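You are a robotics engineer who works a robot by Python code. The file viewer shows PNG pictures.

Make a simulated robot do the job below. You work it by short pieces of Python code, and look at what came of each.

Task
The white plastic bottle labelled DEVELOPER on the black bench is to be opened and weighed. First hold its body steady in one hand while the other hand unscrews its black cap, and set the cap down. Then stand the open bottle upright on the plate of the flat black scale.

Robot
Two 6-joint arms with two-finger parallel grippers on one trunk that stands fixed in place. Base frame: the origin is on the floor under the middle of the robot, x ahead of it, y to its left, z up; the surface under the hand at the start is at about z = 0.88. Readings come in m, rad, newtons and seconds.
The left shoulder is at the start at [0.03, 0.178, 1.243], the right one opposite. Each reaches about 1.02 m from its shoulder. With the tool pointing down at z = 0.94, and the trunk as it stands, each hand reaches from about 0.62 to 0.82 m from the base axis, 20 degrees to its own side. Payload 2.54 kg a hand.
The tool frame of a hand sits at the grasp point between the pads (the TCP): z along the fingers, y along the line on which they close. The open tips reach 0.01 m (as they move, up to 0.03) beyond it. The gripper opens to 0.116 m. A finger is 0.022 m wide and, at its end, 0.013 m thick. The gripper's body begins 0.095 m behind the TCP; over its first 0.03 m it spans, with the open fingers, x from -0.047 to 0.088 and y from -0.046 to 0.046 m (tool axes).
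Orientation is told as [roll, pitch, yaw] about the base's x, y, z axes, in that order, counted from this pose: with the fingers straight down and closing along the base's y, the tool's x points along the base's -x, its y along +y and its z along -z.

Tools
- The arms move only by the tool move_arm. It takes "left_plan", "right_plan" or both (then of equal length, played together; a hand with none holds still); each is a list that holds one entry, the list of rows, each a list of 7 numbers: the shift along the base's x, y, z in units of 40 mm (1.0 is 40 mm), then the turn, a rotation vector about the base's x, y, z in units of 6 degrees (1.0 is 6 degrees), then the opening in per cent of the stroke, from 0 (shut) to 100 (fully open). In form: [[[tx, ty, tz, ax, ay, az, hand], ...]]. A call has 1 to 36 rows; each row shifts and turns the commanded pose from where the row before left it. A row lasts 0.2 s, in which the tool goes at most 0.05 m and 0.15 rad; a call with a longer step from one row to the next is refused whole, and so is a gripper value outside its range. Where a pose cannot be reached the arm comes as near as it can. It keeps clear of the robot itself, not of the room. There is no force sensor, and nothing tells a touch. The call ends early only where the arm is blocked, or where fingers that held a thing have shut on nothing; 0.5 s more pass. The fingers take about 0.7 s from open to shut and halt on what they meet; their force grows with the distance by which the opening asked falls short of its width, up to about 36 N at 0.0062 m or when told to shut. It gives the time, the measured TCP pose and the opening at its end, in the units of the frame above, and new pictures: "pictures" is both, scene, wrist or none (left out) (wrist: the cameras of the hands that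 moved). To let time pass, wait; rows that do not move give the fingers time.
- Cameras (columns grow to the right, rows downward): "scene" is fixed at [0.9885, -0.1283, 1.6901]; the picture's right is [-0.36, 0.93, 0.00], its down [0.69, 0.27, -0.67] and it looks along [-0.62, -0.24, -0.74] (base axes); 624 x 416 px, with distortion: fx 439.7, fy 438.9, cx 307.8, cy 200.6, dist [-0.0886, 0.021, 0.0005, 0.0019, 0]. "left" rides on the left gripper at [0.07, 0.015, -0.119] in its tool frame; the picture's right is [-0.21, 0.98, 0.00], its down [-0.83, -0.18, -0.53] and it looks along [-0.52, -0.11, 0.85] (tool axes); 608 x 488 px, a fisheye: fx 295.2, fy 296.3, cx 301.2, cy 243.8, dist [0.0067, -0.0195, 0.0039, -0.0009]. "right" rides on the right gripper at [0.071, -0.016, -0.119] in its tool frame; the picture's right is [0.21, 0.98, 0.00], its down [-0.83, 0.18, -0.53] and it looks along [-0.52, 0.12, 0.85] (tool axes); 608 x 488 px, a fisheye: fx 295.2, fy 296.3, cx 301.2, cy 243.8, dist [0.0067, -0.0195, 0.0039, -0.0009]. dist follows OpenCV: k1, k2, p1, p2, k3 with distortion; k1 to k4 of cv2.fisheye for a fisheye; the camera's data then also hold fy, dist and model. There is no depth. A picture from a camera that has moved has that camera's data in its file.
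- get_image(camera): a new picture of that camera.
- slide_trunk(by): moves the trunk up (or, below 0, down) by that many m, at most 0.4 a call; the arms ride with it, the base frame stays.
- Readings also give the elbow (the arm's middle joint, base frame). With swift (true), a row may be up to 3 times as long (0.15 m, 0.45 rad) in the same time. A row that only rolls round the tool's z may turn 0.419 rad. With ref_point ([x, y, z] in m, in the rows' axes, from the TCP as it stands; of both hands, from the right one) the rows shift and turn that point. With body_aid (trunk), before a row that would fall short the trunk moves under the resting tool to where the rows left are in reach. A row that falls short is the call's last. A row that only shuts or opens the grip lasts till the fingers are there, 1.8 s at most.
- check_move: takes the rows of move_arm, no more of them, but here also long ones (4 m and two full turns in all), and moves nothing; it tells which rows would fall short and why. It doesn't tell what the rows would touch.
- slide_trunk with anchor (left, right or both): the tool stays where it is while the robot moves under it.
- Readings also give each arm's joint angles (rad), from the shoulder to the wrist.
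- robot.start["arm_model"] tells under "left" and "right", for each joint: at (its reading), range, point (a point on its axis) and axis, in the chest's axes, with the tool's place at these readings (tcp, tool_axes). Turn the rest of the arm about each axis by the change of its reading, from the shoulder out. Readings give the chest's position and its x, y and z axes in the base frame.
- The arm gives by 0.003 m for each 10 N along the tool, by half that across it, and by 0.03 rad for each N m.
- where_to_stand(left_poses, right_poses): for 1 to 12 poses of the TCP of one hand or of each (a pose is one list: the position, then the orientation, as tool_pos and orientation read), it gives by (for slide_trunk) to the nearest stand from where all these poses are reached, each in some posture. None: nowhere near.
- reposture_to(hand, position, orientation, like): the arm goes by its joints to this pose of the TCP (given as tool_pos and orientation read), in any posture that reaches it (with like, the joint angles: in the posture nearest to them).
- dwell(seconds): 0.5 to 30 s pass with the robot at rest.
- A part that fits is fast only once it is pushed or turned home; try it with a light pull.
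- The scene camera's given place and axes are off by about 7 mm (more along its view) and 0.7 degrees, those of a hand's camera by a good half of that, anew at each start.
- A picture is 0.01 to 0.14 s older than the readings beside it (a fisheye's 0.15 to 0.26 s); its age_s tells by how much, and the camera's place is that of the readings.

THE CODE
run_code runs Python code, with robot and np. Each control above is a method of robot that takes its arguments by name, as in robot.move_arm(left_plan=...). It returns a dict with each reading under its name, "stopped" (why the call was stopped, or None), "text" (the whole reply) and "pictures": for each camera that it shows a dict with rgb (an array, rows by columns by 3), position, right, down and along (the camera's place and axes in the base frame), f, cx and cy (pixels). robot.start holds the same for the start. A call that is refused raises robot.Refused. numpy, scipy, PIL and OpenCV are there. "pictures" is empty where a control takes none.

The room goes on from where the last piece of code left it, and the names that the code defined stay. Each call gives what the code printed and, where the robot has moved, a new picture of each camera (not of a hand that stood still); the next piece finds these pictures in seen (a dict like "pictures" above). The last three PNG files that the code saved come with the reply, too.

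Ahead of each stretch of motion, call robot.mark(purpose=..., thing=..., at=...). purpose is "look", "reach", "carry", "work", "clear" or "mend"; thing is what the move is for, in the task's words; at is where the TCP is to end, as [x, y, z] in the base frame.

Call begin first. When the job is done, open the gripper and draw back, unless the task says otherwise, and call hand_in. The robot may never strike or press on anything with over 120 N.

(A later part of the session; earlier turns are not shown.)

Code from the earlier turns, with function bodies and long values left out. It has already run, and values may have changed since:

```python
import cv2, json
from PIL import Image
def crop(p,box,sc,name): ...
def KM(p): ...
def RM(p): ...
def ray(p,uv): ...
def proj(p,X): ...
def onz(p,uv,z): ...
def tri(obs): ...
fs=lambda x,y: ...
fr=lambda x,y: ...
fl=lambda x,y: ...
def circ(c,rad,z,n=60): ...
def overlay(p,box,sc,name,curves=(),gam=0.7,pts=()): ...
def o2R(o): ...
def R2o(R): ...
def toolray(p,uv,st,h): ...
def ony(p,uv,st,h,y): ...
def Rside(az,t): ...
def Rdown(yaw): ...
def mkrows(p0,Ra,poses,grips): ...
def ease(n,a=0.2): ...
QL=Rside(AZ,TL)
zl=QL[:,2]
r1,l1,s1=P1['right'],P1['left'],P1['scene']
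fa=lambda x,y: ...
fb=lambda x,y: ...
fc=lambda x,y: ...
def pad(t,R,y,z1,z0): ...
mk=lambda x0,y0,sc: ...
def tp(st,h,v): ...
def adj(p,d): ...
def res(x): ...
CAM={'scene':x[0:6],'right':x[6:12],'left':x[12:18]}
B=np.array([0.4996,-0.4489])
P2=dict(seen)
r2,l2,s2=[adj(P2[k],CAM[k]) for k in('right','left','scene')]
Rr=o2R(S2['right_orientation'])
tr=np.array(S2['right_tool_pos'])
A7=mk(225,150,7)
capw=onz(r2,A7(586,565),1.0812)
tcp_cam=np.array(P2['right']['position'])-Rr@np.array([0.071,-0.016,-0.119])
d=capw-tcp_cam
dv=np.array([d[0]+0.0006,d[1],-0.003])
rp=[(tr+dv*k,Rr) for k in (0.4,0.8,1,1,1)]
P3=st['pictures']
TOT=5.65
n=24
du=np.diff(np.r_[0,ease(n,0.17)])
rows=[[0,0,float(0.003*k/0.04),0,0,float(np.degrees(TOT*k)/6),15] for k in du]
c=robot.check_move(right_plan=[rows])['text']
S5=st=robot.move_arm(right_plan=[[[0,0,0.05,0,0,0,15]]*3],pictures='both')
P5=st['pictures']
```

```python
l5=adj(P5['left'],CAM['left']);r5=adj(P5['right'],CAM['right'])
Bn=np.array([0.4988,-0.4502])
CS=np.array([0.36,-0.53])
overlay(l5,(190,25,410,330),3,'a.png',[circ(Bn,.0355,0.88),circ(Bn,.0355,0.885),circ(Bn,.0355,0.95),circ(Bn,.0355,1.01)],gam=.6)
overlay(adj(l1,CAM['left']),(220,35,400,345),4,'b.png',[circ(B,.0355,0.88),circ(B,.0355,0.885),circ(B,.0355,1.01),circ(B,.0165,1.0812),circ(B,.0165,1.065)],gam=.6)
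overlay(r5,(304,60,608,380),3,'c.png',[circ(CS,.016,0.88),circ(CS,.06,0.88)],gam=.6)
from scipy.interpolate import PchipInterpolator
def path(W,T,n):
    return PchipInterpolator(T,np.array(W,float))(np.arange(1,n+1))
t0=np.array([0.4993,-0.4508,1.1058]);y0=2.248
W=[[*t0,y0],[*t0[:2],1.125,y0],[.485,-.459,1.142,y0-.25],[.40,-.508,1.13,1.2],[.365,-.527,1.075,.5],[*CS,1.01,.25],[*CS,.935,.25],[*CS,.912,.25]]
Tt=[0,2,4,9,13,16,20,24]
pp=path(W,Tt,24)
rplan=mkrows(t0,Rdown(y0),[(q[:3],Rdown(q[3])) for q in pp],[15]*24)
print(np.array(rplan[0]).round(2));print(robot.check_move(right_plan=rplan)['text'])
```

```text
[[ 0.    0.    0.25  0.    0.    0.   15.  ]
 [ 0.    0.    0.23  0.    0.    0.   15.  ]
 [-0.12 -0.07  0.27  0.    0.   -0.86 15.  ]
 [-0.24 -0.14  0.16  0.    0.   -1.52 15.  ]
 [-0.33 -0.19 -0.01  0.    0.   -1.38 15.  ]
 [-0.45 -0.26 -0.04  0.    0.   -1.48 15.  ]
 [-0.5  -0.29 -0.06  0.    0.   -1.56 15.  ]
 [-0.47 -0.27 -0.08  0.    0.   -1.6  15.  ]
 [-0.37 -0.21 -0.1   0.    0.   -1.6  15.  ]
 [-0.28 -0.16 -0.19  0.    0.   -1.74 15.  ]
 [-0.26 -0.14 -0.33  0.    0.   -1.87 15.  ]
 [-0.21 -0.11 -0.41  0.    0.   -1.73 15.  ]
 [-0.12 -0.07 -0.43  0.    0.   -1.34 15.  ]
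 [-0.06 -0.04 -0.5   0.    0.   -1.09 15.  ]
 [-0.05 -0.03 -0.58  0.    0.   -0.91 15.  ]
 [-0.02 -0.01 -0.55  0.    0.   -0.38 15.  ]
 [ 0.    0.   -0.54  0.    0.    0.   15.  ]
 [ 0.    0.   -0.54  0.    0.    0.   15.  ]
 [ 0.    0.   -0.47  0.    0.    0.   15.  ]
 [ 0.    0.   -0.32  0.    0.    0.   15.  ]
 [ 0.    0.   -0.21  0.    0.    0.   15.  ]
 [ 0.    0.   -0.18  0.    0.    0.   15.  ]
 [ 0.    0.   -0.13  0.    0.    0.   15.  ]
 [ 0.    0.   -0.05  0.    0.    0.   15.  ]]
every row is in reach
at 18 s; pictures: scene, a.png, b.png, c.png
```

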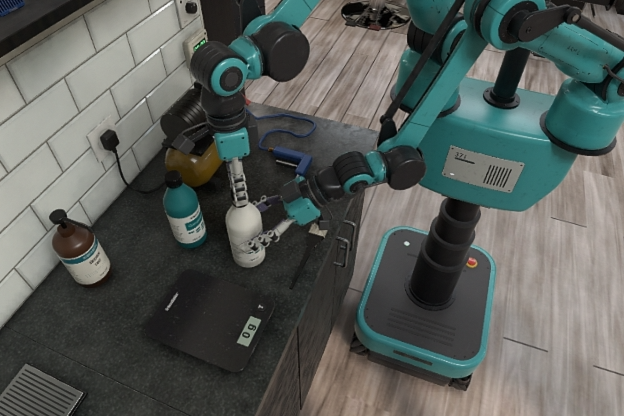

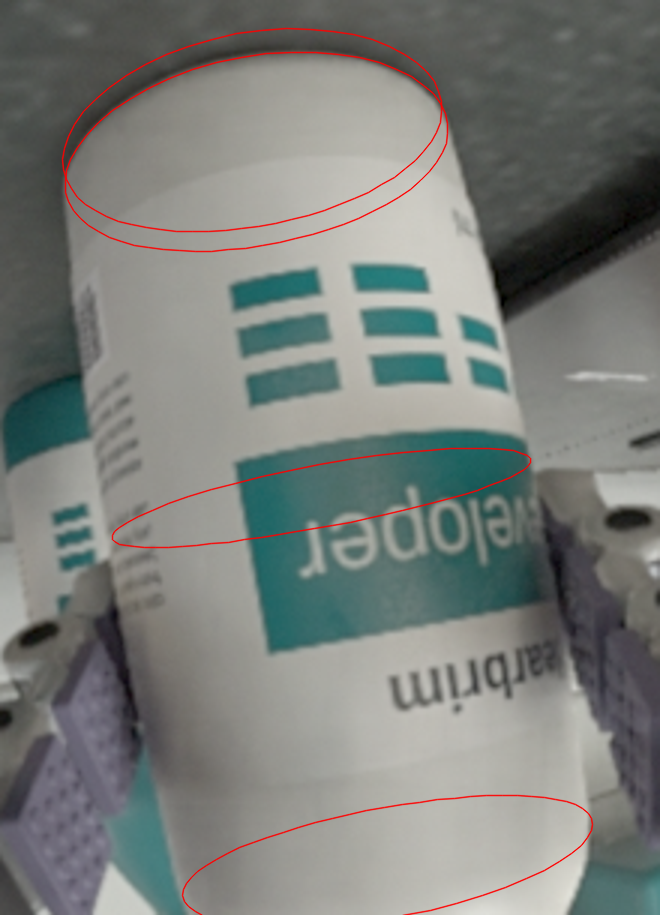

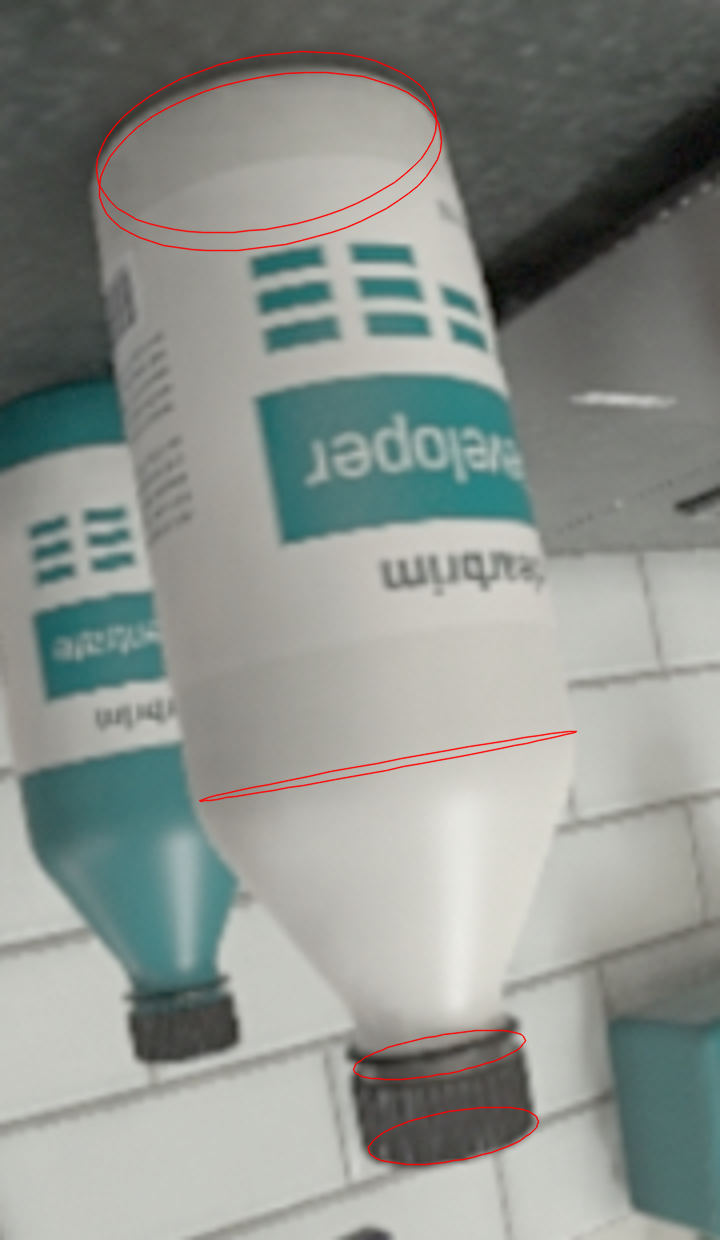

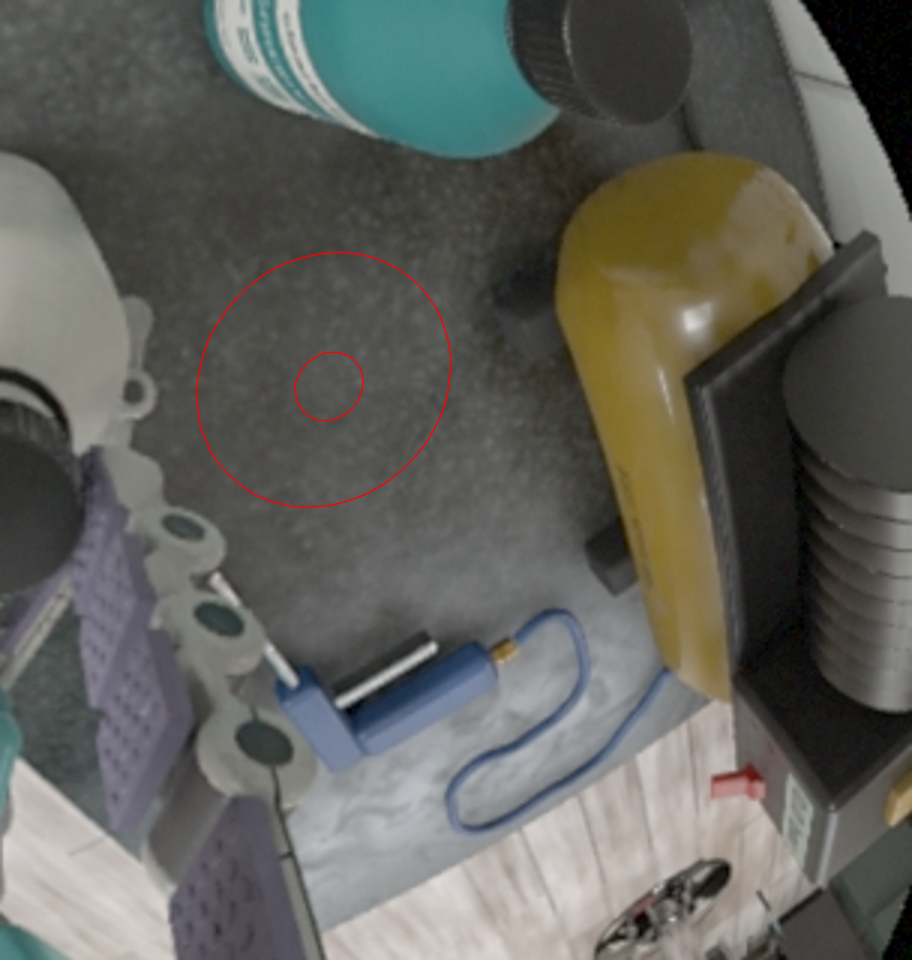

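```python
robot.mark(purpose="carry",thing="black cap",at=[0.36,-0.53,0.912])
try: st=robot.move_arm(right_plan=rplan,pictures='both')
except robot.Refused as e:
    print('refused',e)
    pp=path(W,[0,2,5,12,18,22,26,30],30)
    rplan=mkrows(t0,Rdown(y0),[(q[:3],Rdown(q[3])) for q in pp],[15]*30)
    st=robot.move_arm(right_plan=rplan,pictures='both')
S6=st;print(st['text'])
P6=st['pictures'];P6['left']=robot.get_image(camera='left')['pictures']['left']
overlay(P6['right'],(225,150,385,290),6,'a.png',gam=.5)
overlay(P6['left'],(0,60,170,230),6,'b.png',gam=.5)
overlay(P6['scene'],(170,90,350,280),5,'c.png',gam=.6)
```

```text
refused row 4 steps farther than a row can; nothing moved
time: 24.7
left_tool_pos: [0.4931, -0.4408, 0.9731]
left_orientation: [-0.01, -1.046, -0.989]
left_grip_width: 0.069
left_joint angles: [-0.902, 1.127, 0.0, 2.704, 0.162, 0.529, -0.183]
left_elbow: [0.2278, -0.0706, 1.3955]
right_tool_pos: [0.3606, -0.5298, 0.9122]
right_orientation: [0.003, 0.002, 0.251]
right_grip_width: 0.0333
right_joint angles: [0.817, 0.876, 0.0, 2.81, 0.0, 1.571, -1.07]
right_elbow: [0.2178, -0.3753, 1.4689]
right joints allow a turn about the tool's z of: [4.014, -1.92]
trunk travel left (down, up): [-0.291, 0.249]
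chest position: [0.0031, -0.0041, 1.2414]
chest axes: [[1.0, 0.0, -0.0026], [0.0, 1.0, 0.0029], [0.0026, -0.0029, 1.0]]
at 25 s; pictures: scene, right, a.png, b.png, c.png
```

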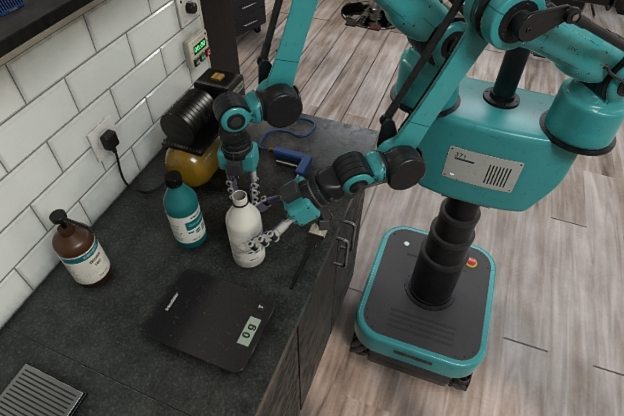

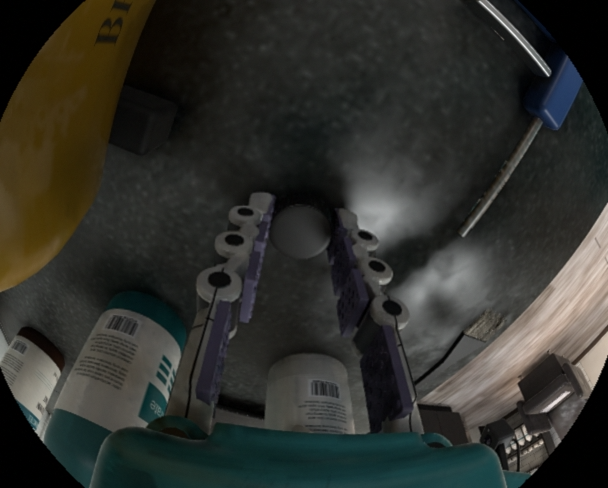

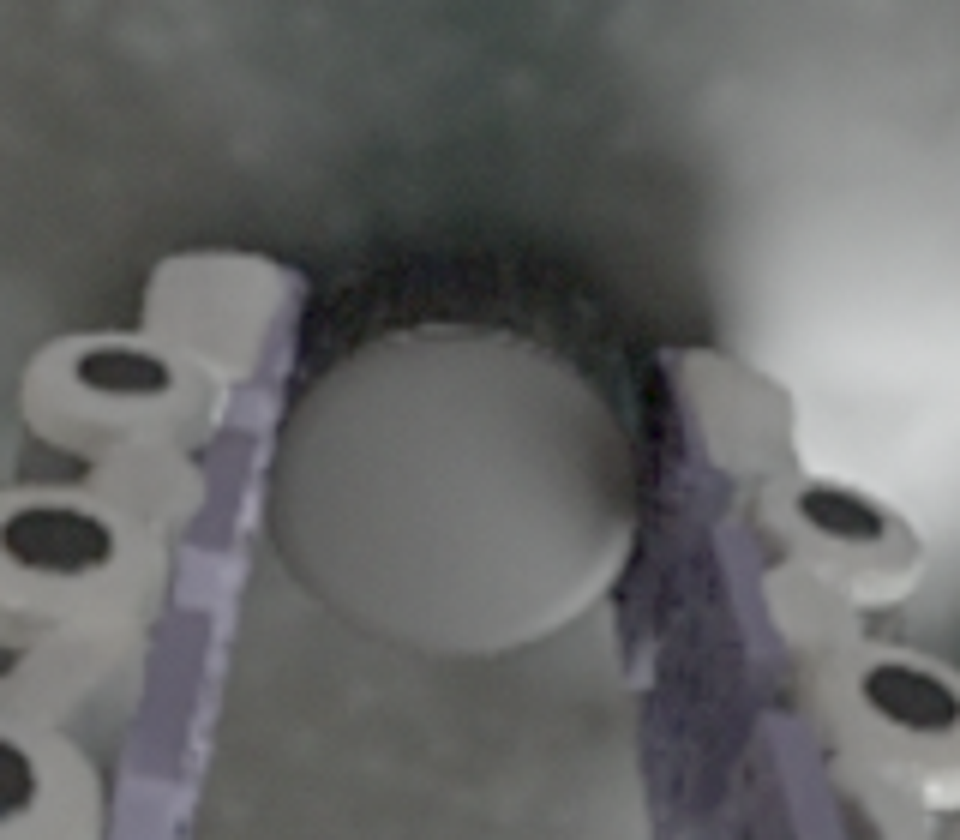

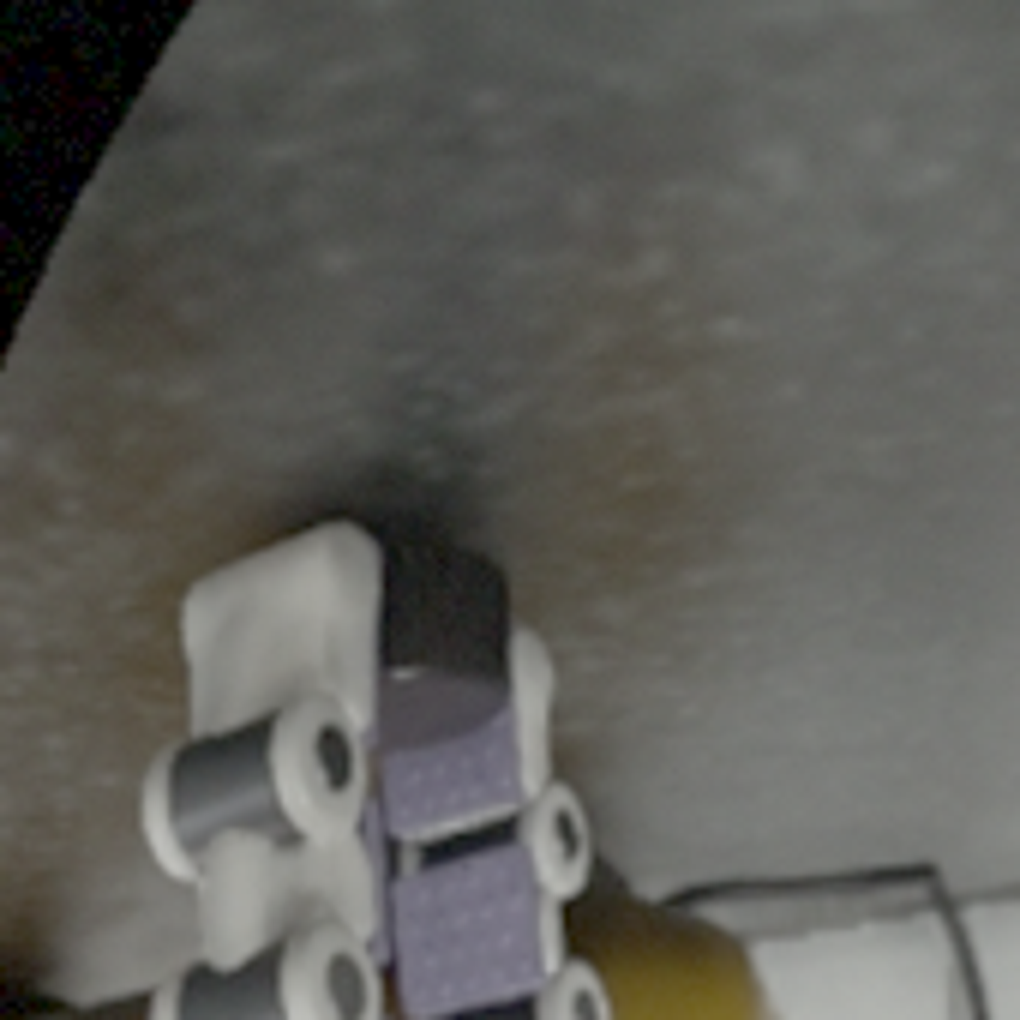

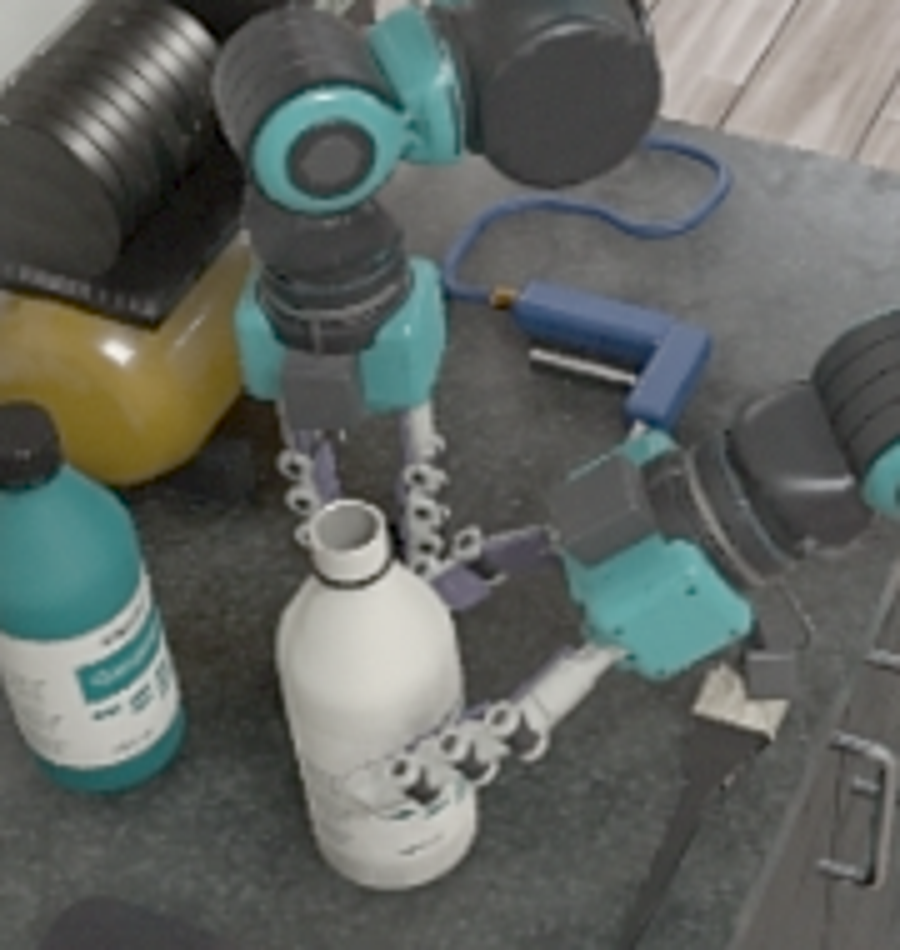

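```python
r6=adj(P6['right'],CAM['right']);l6=adj(P6['left'],CAM['left']);s6=adj(P6['scene'],CAM['scene'])
def ortho(p,x0,x1,y0,y1,z,res=0.001):
    xs=np.arange(x0,x1,res);ys=np.arange(y0,y1,res);X,Y=np.meshgrid(xs,ys)
    u=proj(p,np.c_[X.ravel(),Y.ravel(),np.full(X.size,z)]).astype(np.float32)
    return cv2.remap(p['rgb'].astype(np.float32),u[:,0].reshape(X.shape),u[:,1].reshape(X.shape),cv2.INTER_CUBIC)
def hp(a):
    g=a.mean(2);return cv2.GaussianBlur(g,(0,0),1.)-cv2.GaussianBlur(g,(0,0),4)
z=0.88
a=hp(ortho(r6,.385,.435,-.50,-.45,z));b=hp(ortho(l6,.37,.45,-.515,-.435,z))
m=cv2.matchTemplate(b,a,cv2.TM_CCOEFF_NORMED);j,i=np.unravel_index(m.argmax(),m.shape);print(m.max(),i-15,j-15)
c0=np.array([.41,-.475,z]);print('bench',tri([(r6,proj(r6,c0)[0]),(l6,proj(l6,c0+[(i-15)*.001,(j-15)*.001,0])[0])]))
a=hp(ortho(r6,.335,.385,-.485,-.445,z));b=hp(ortho(l6,.32,.40,-.50,-.43,z))
m=cv2.matchTemplate(b,a,cv2.TM_CCOEFF_NORMED);j,i=np.unravel_index(m.argmax(),m.shape);print(m.max(),i-15,j-15)
c0=np.array([.36,-.465,z]);print('bench',tri([(r6,proj(r6,c0)[0]),(l6,proj(l6,c0+[(i-15)*.001,(j-15)*.001,0])[0])]))
r3=adj(P3['right'],CAM['right'])
for pv in (r3,r5):
    a=hp(ortho(r6,.27,.33,-.59,-.52,z));b=hp(ortho(pv,.255,.345,-.605,-.505,z))
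    m=cv2.matchTemplate(b,a,cv2.TM_CCOEFF_NORMED);j,i=np.unravel_index(m.argmax(),m.shape);print(m.max(),i-15,j-15)
    c0=np.array([.30,-.555,z]);print('bench',tri([(r6,proj(r6,c0)[0]),(pv,proj(pv,c0+[(i-15)*.001,(j-15)*.001,0])[0])]))
print('captop',tri([(r6,mk(225,150,6)(452,492)),(l6,mk(0,60,6)(392,708))]))
ims=[ortho(p,.55,.80,-.6,-.3,.898,0.0008) for p in (s6,r5,l6)]
Image.fromarray((255*(np.clip(np.hstack(ims),0,255)/255)**.55).astype(np.uint8)).save('a.png')
```

```text
0.16518724 -5 16
bench (array([ 0.4075, -0.4714,  0.8755]), [0.0053, 0.0053])
0.18707258 -15 15
bench (array([ 0.352 , -0.4582,  0.8783]), [0.0104, 0.0104])
0.18686533 10 -15
bench (array([ 0.304 , -0.5629,  0.8778]), [0.009, 0.009])
0.790172 -4 -1
bench (array([ 0.2998, -0.5552,  0.8849]), [0.0001, 0.0001])
captop (array([ 0.3604, -0.5293,  0.9004]), [0.0005, 0.0005])
at 25 s; pictures: a.png
```

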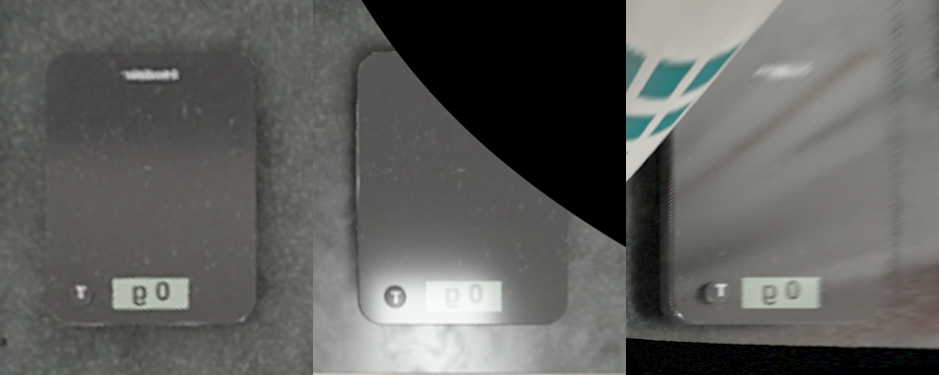

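```python
robot.mark(purpose="clear",thing="black cap",at=[0.35,-0.52,1.10])
du=np.diff(np.r_[0,ease(9,0.35)])
rows=[[0,0,-0.0015/.04,0,0,0,15],[0,0,0,0,0,0,15],[0,0,0,0,0,0,48]]+[[float(-.01*k/.04*(i>2)),float(.01*k/.04*(i>2)),float(.19*k/.04),0,0,0,48+(0 if i<4 else 10*(i-3))] for i,k in enumerate(du)]
S7=st=robot.move_arm(right_plan=[rows]);print(st['stopped'],st['right_tool_pos'],st['right_grip_width'])
tl0=np.array([0.4929,-0.4409,0.9731]);D=np.array([0.671,-0.458])-Bn
W=[[0,0,0],[0,0,.022],[*(D*.12),.046],[*(D*.5),.05],[*(D*.9),.046],[*D,.032],[*D,.022]]
pp=path(W,[0,3,6,10,14,17,20],20)
lplan=mkrows(tl0,QL,[(tl0+q,QL) for q in pp],[50]*20)
c=robot.check_move(left_plan=lplan)['text'];print(c)
if 'every row' in c and not st['stopped']:
    robot.mark(purpose="carry",thing="open DEVELOPER bottle",at=[float(a) for a in tl0+[*D,.018]])
    S8=st=robot.move_arm(left_plan=lplan);print(st['text'])
```

```text
None [0.351, -0.5205, 1.1006] 0.1138
every row is in reach
time: 32.5
left_tool_pos: [0.6666, -0.4507, 0.9925]
left_orientation: [-0.008, -1.044, -0.988]
left_grip_width: 0.069
left_joint angles: [-0.712, 1.3, 0.0, 2.302, 0.452, 0.588, -0.525]
left_elbow: [0.287, -0.0441, 1.3391]
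right_tool_pos: [0.3522, -0.5201, 1.1005]
right_orientation: [0.003, 0.003, 0.251]
right_grip_width: 0.1138
right_joint angles: [0.815, 0.37, 0.0, 2.325, -0.002, 1.571, -1.066]
right_elbow: [0.1183, -0.2712, 1.5748]
left joints allow a turn about the tool's z of: [2.443, -3.491]
trunk travel left (down, up): [-0.291, 0.249]
chest position: [0.0042, -0.0025, 1.243]
chest axes: [[1.0, 0.0, -0.0031], [0.0, 1.0, 0.0028], [0.0031, -0.0028, 1.0]]
at 32 s; pictures: scene, right, left
```

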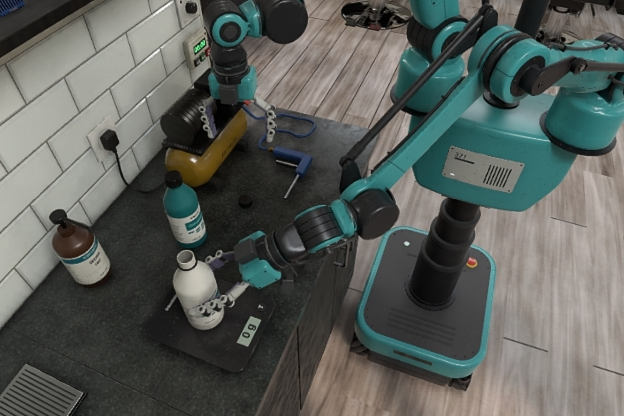

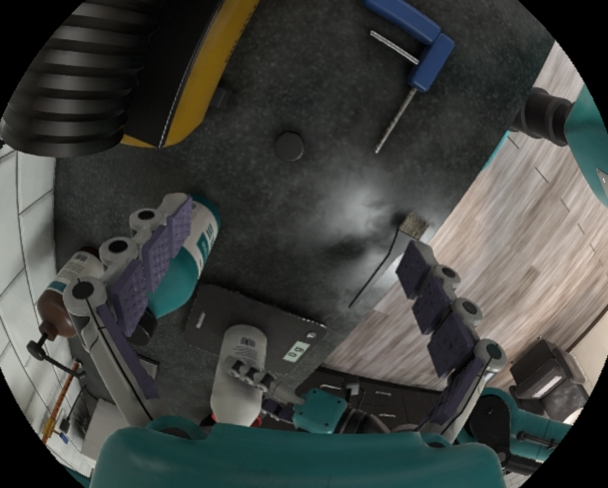

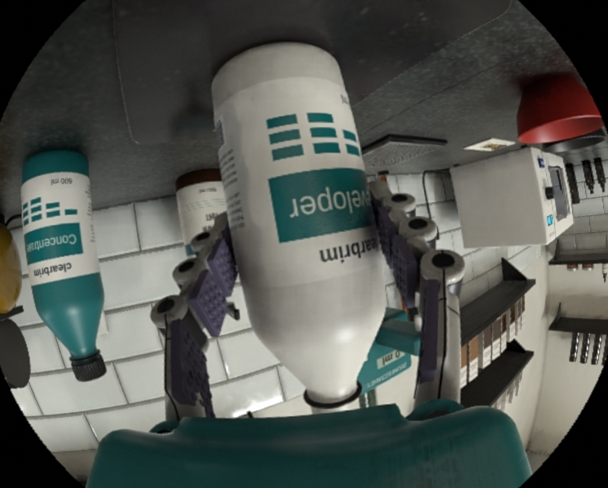

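```python
S9=st=robot.move_arm(left_plan=[[[0,0,-0.0025/.04,0,0,0,50],[0,0,-0.002/.04,0,0,0,50]]],pictures='both');print(st['text'])
overlay(st['pictures']['scene'],(140,235,300,380),5,'a.png',gam=.7)
```

```text
time: 33.1
left_tool_pos: [0.6653, -0.4501, 0.9904]
left_orientation: [-0.007, -1.049, -0.987]
left_grip_width: 0.069
left_joint angles: [-0.712, 1.309, 0.0, 2.302, 0.454, 0.586, -0.527]
left_elbow: [0.2868, -0.0445, 1.3382]
right_tool_pos: [0.3526, -0.5201, 1.0993]
right_orientation: [0.003, 0.003, 0.251]
right_grip_width: 0.1138
right_joint angles: [0.815, 0.372, 0.0, 2.325, -0.002, 1.571, -1.066]
right_elbow: [0.1183, -0.2712, 1.5748]
left joints allow a turn about the tool's z of: [2.443, -3.491]
trunk travel left (down, up): [-0.291, 0.249]
chest position: [0.0019, -0.0031, 1.2422]
chest axes: [[1.0, 0.0, -0.0023], [0.0, 1.0, 0.0023], [0.0023, -0.0023, 1.0]]
at 33 s; pictures: scene, a.png
```

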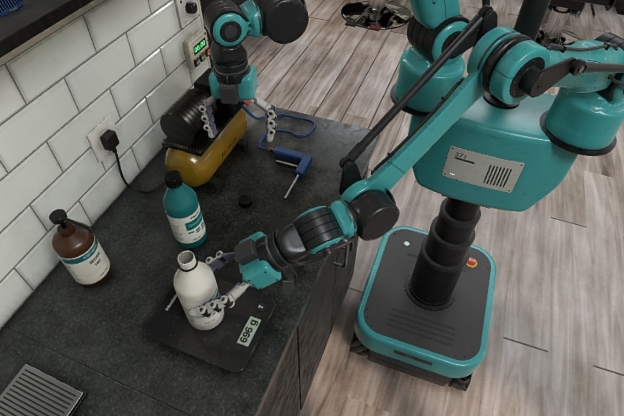

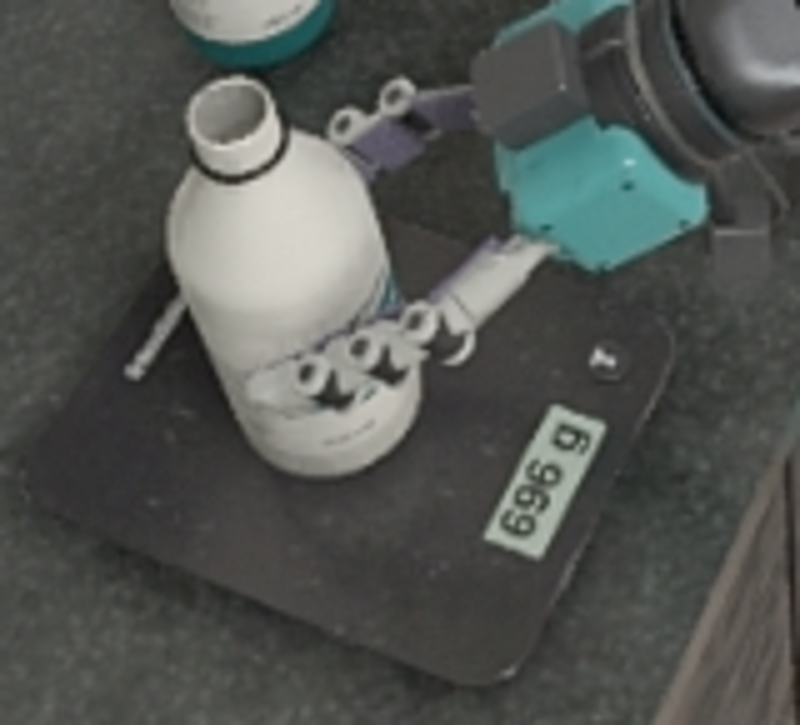

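```python
back=-0.16*zl
rows=[[0,0,0,0,0,0,64],[0,0,0,0,0,0,100]]+[[*[float(a) for a in back*k/.04],0,0,0,100] for k in np.diff(np.r_[0,ease(9,0.35)])]
c=robot.check_move(left_plan=[rows])['text'];print(c)
if 'every row' in c:
    robot.mark(purpose="clear",thing="open DEVELOPER bottle",at=[float(a) for a in np.array(S9['left_tool_pos'])+back])
    S10=st=robot.move_arm(left_plan=[rows],pictures='both');print(st['text'])
    overlay(st['pictures']['scene'],(130,150,350,390),4,'a.png',gam=.7)
```

```text
every row is in reach
time: 36.4
left_tool_pos: [0.5928, -0.3342, 1.0685]
left_orientation: [-0.011, -1.043, -0.987]
left_grip_width: 0.1156
left_joint angles: [-0.641, 0.888, 0.0, 2.553, 0.541, 0.623, -0.634]
left_elbow: [0.2518, 0.0153, 1.4658]
right_tool_pos: [0.3531, -0.5205, 1.099]
right_orientation: [0.003, 0.003, 0.251]
right_grip_width: 0.1138
right_joint angles: [0.815, 0.374, 0.0, 2.325, -0.002, 1.573, -1.066]
right_elbow: [0.1213, -0.2738, 1.5723]
left joints allow a turn about the tool's z of: [2.269, -3.665]
trunk travel left (down, up): [-0.291, 0.249]
chest position: [0.0021, -0.0029, 1.242]
chest axes: [[1.0, 0.0, -0.0025], [0.0, 1.0, 0.0021], [0.0025, -0.0021, 1.0]]
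at 36 s; pictures: scene, left, a.png
```

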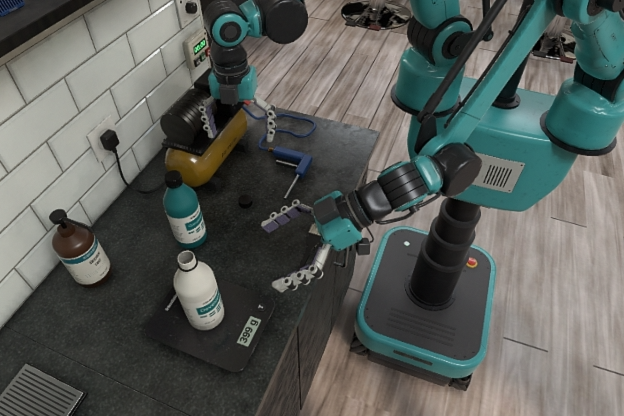

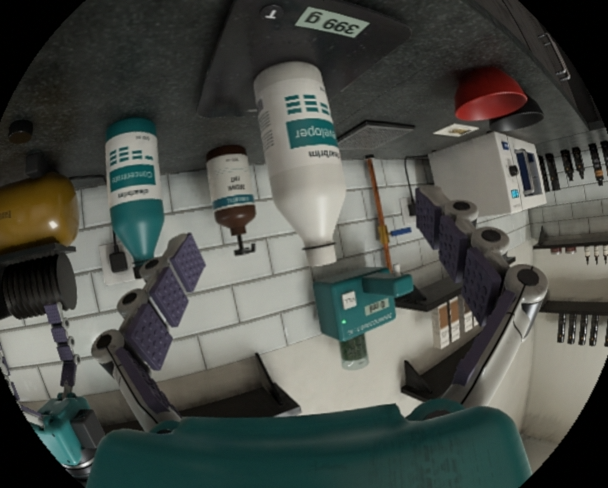

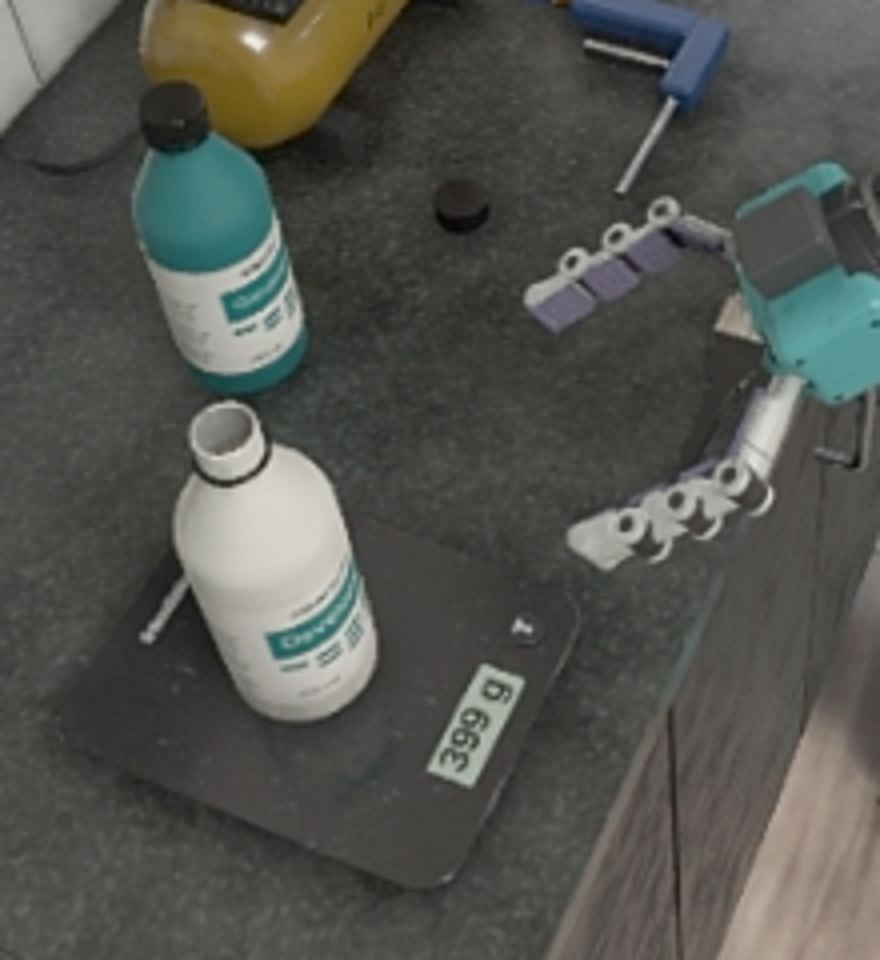

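Request:
hand_in()

```text
Handed in.
```

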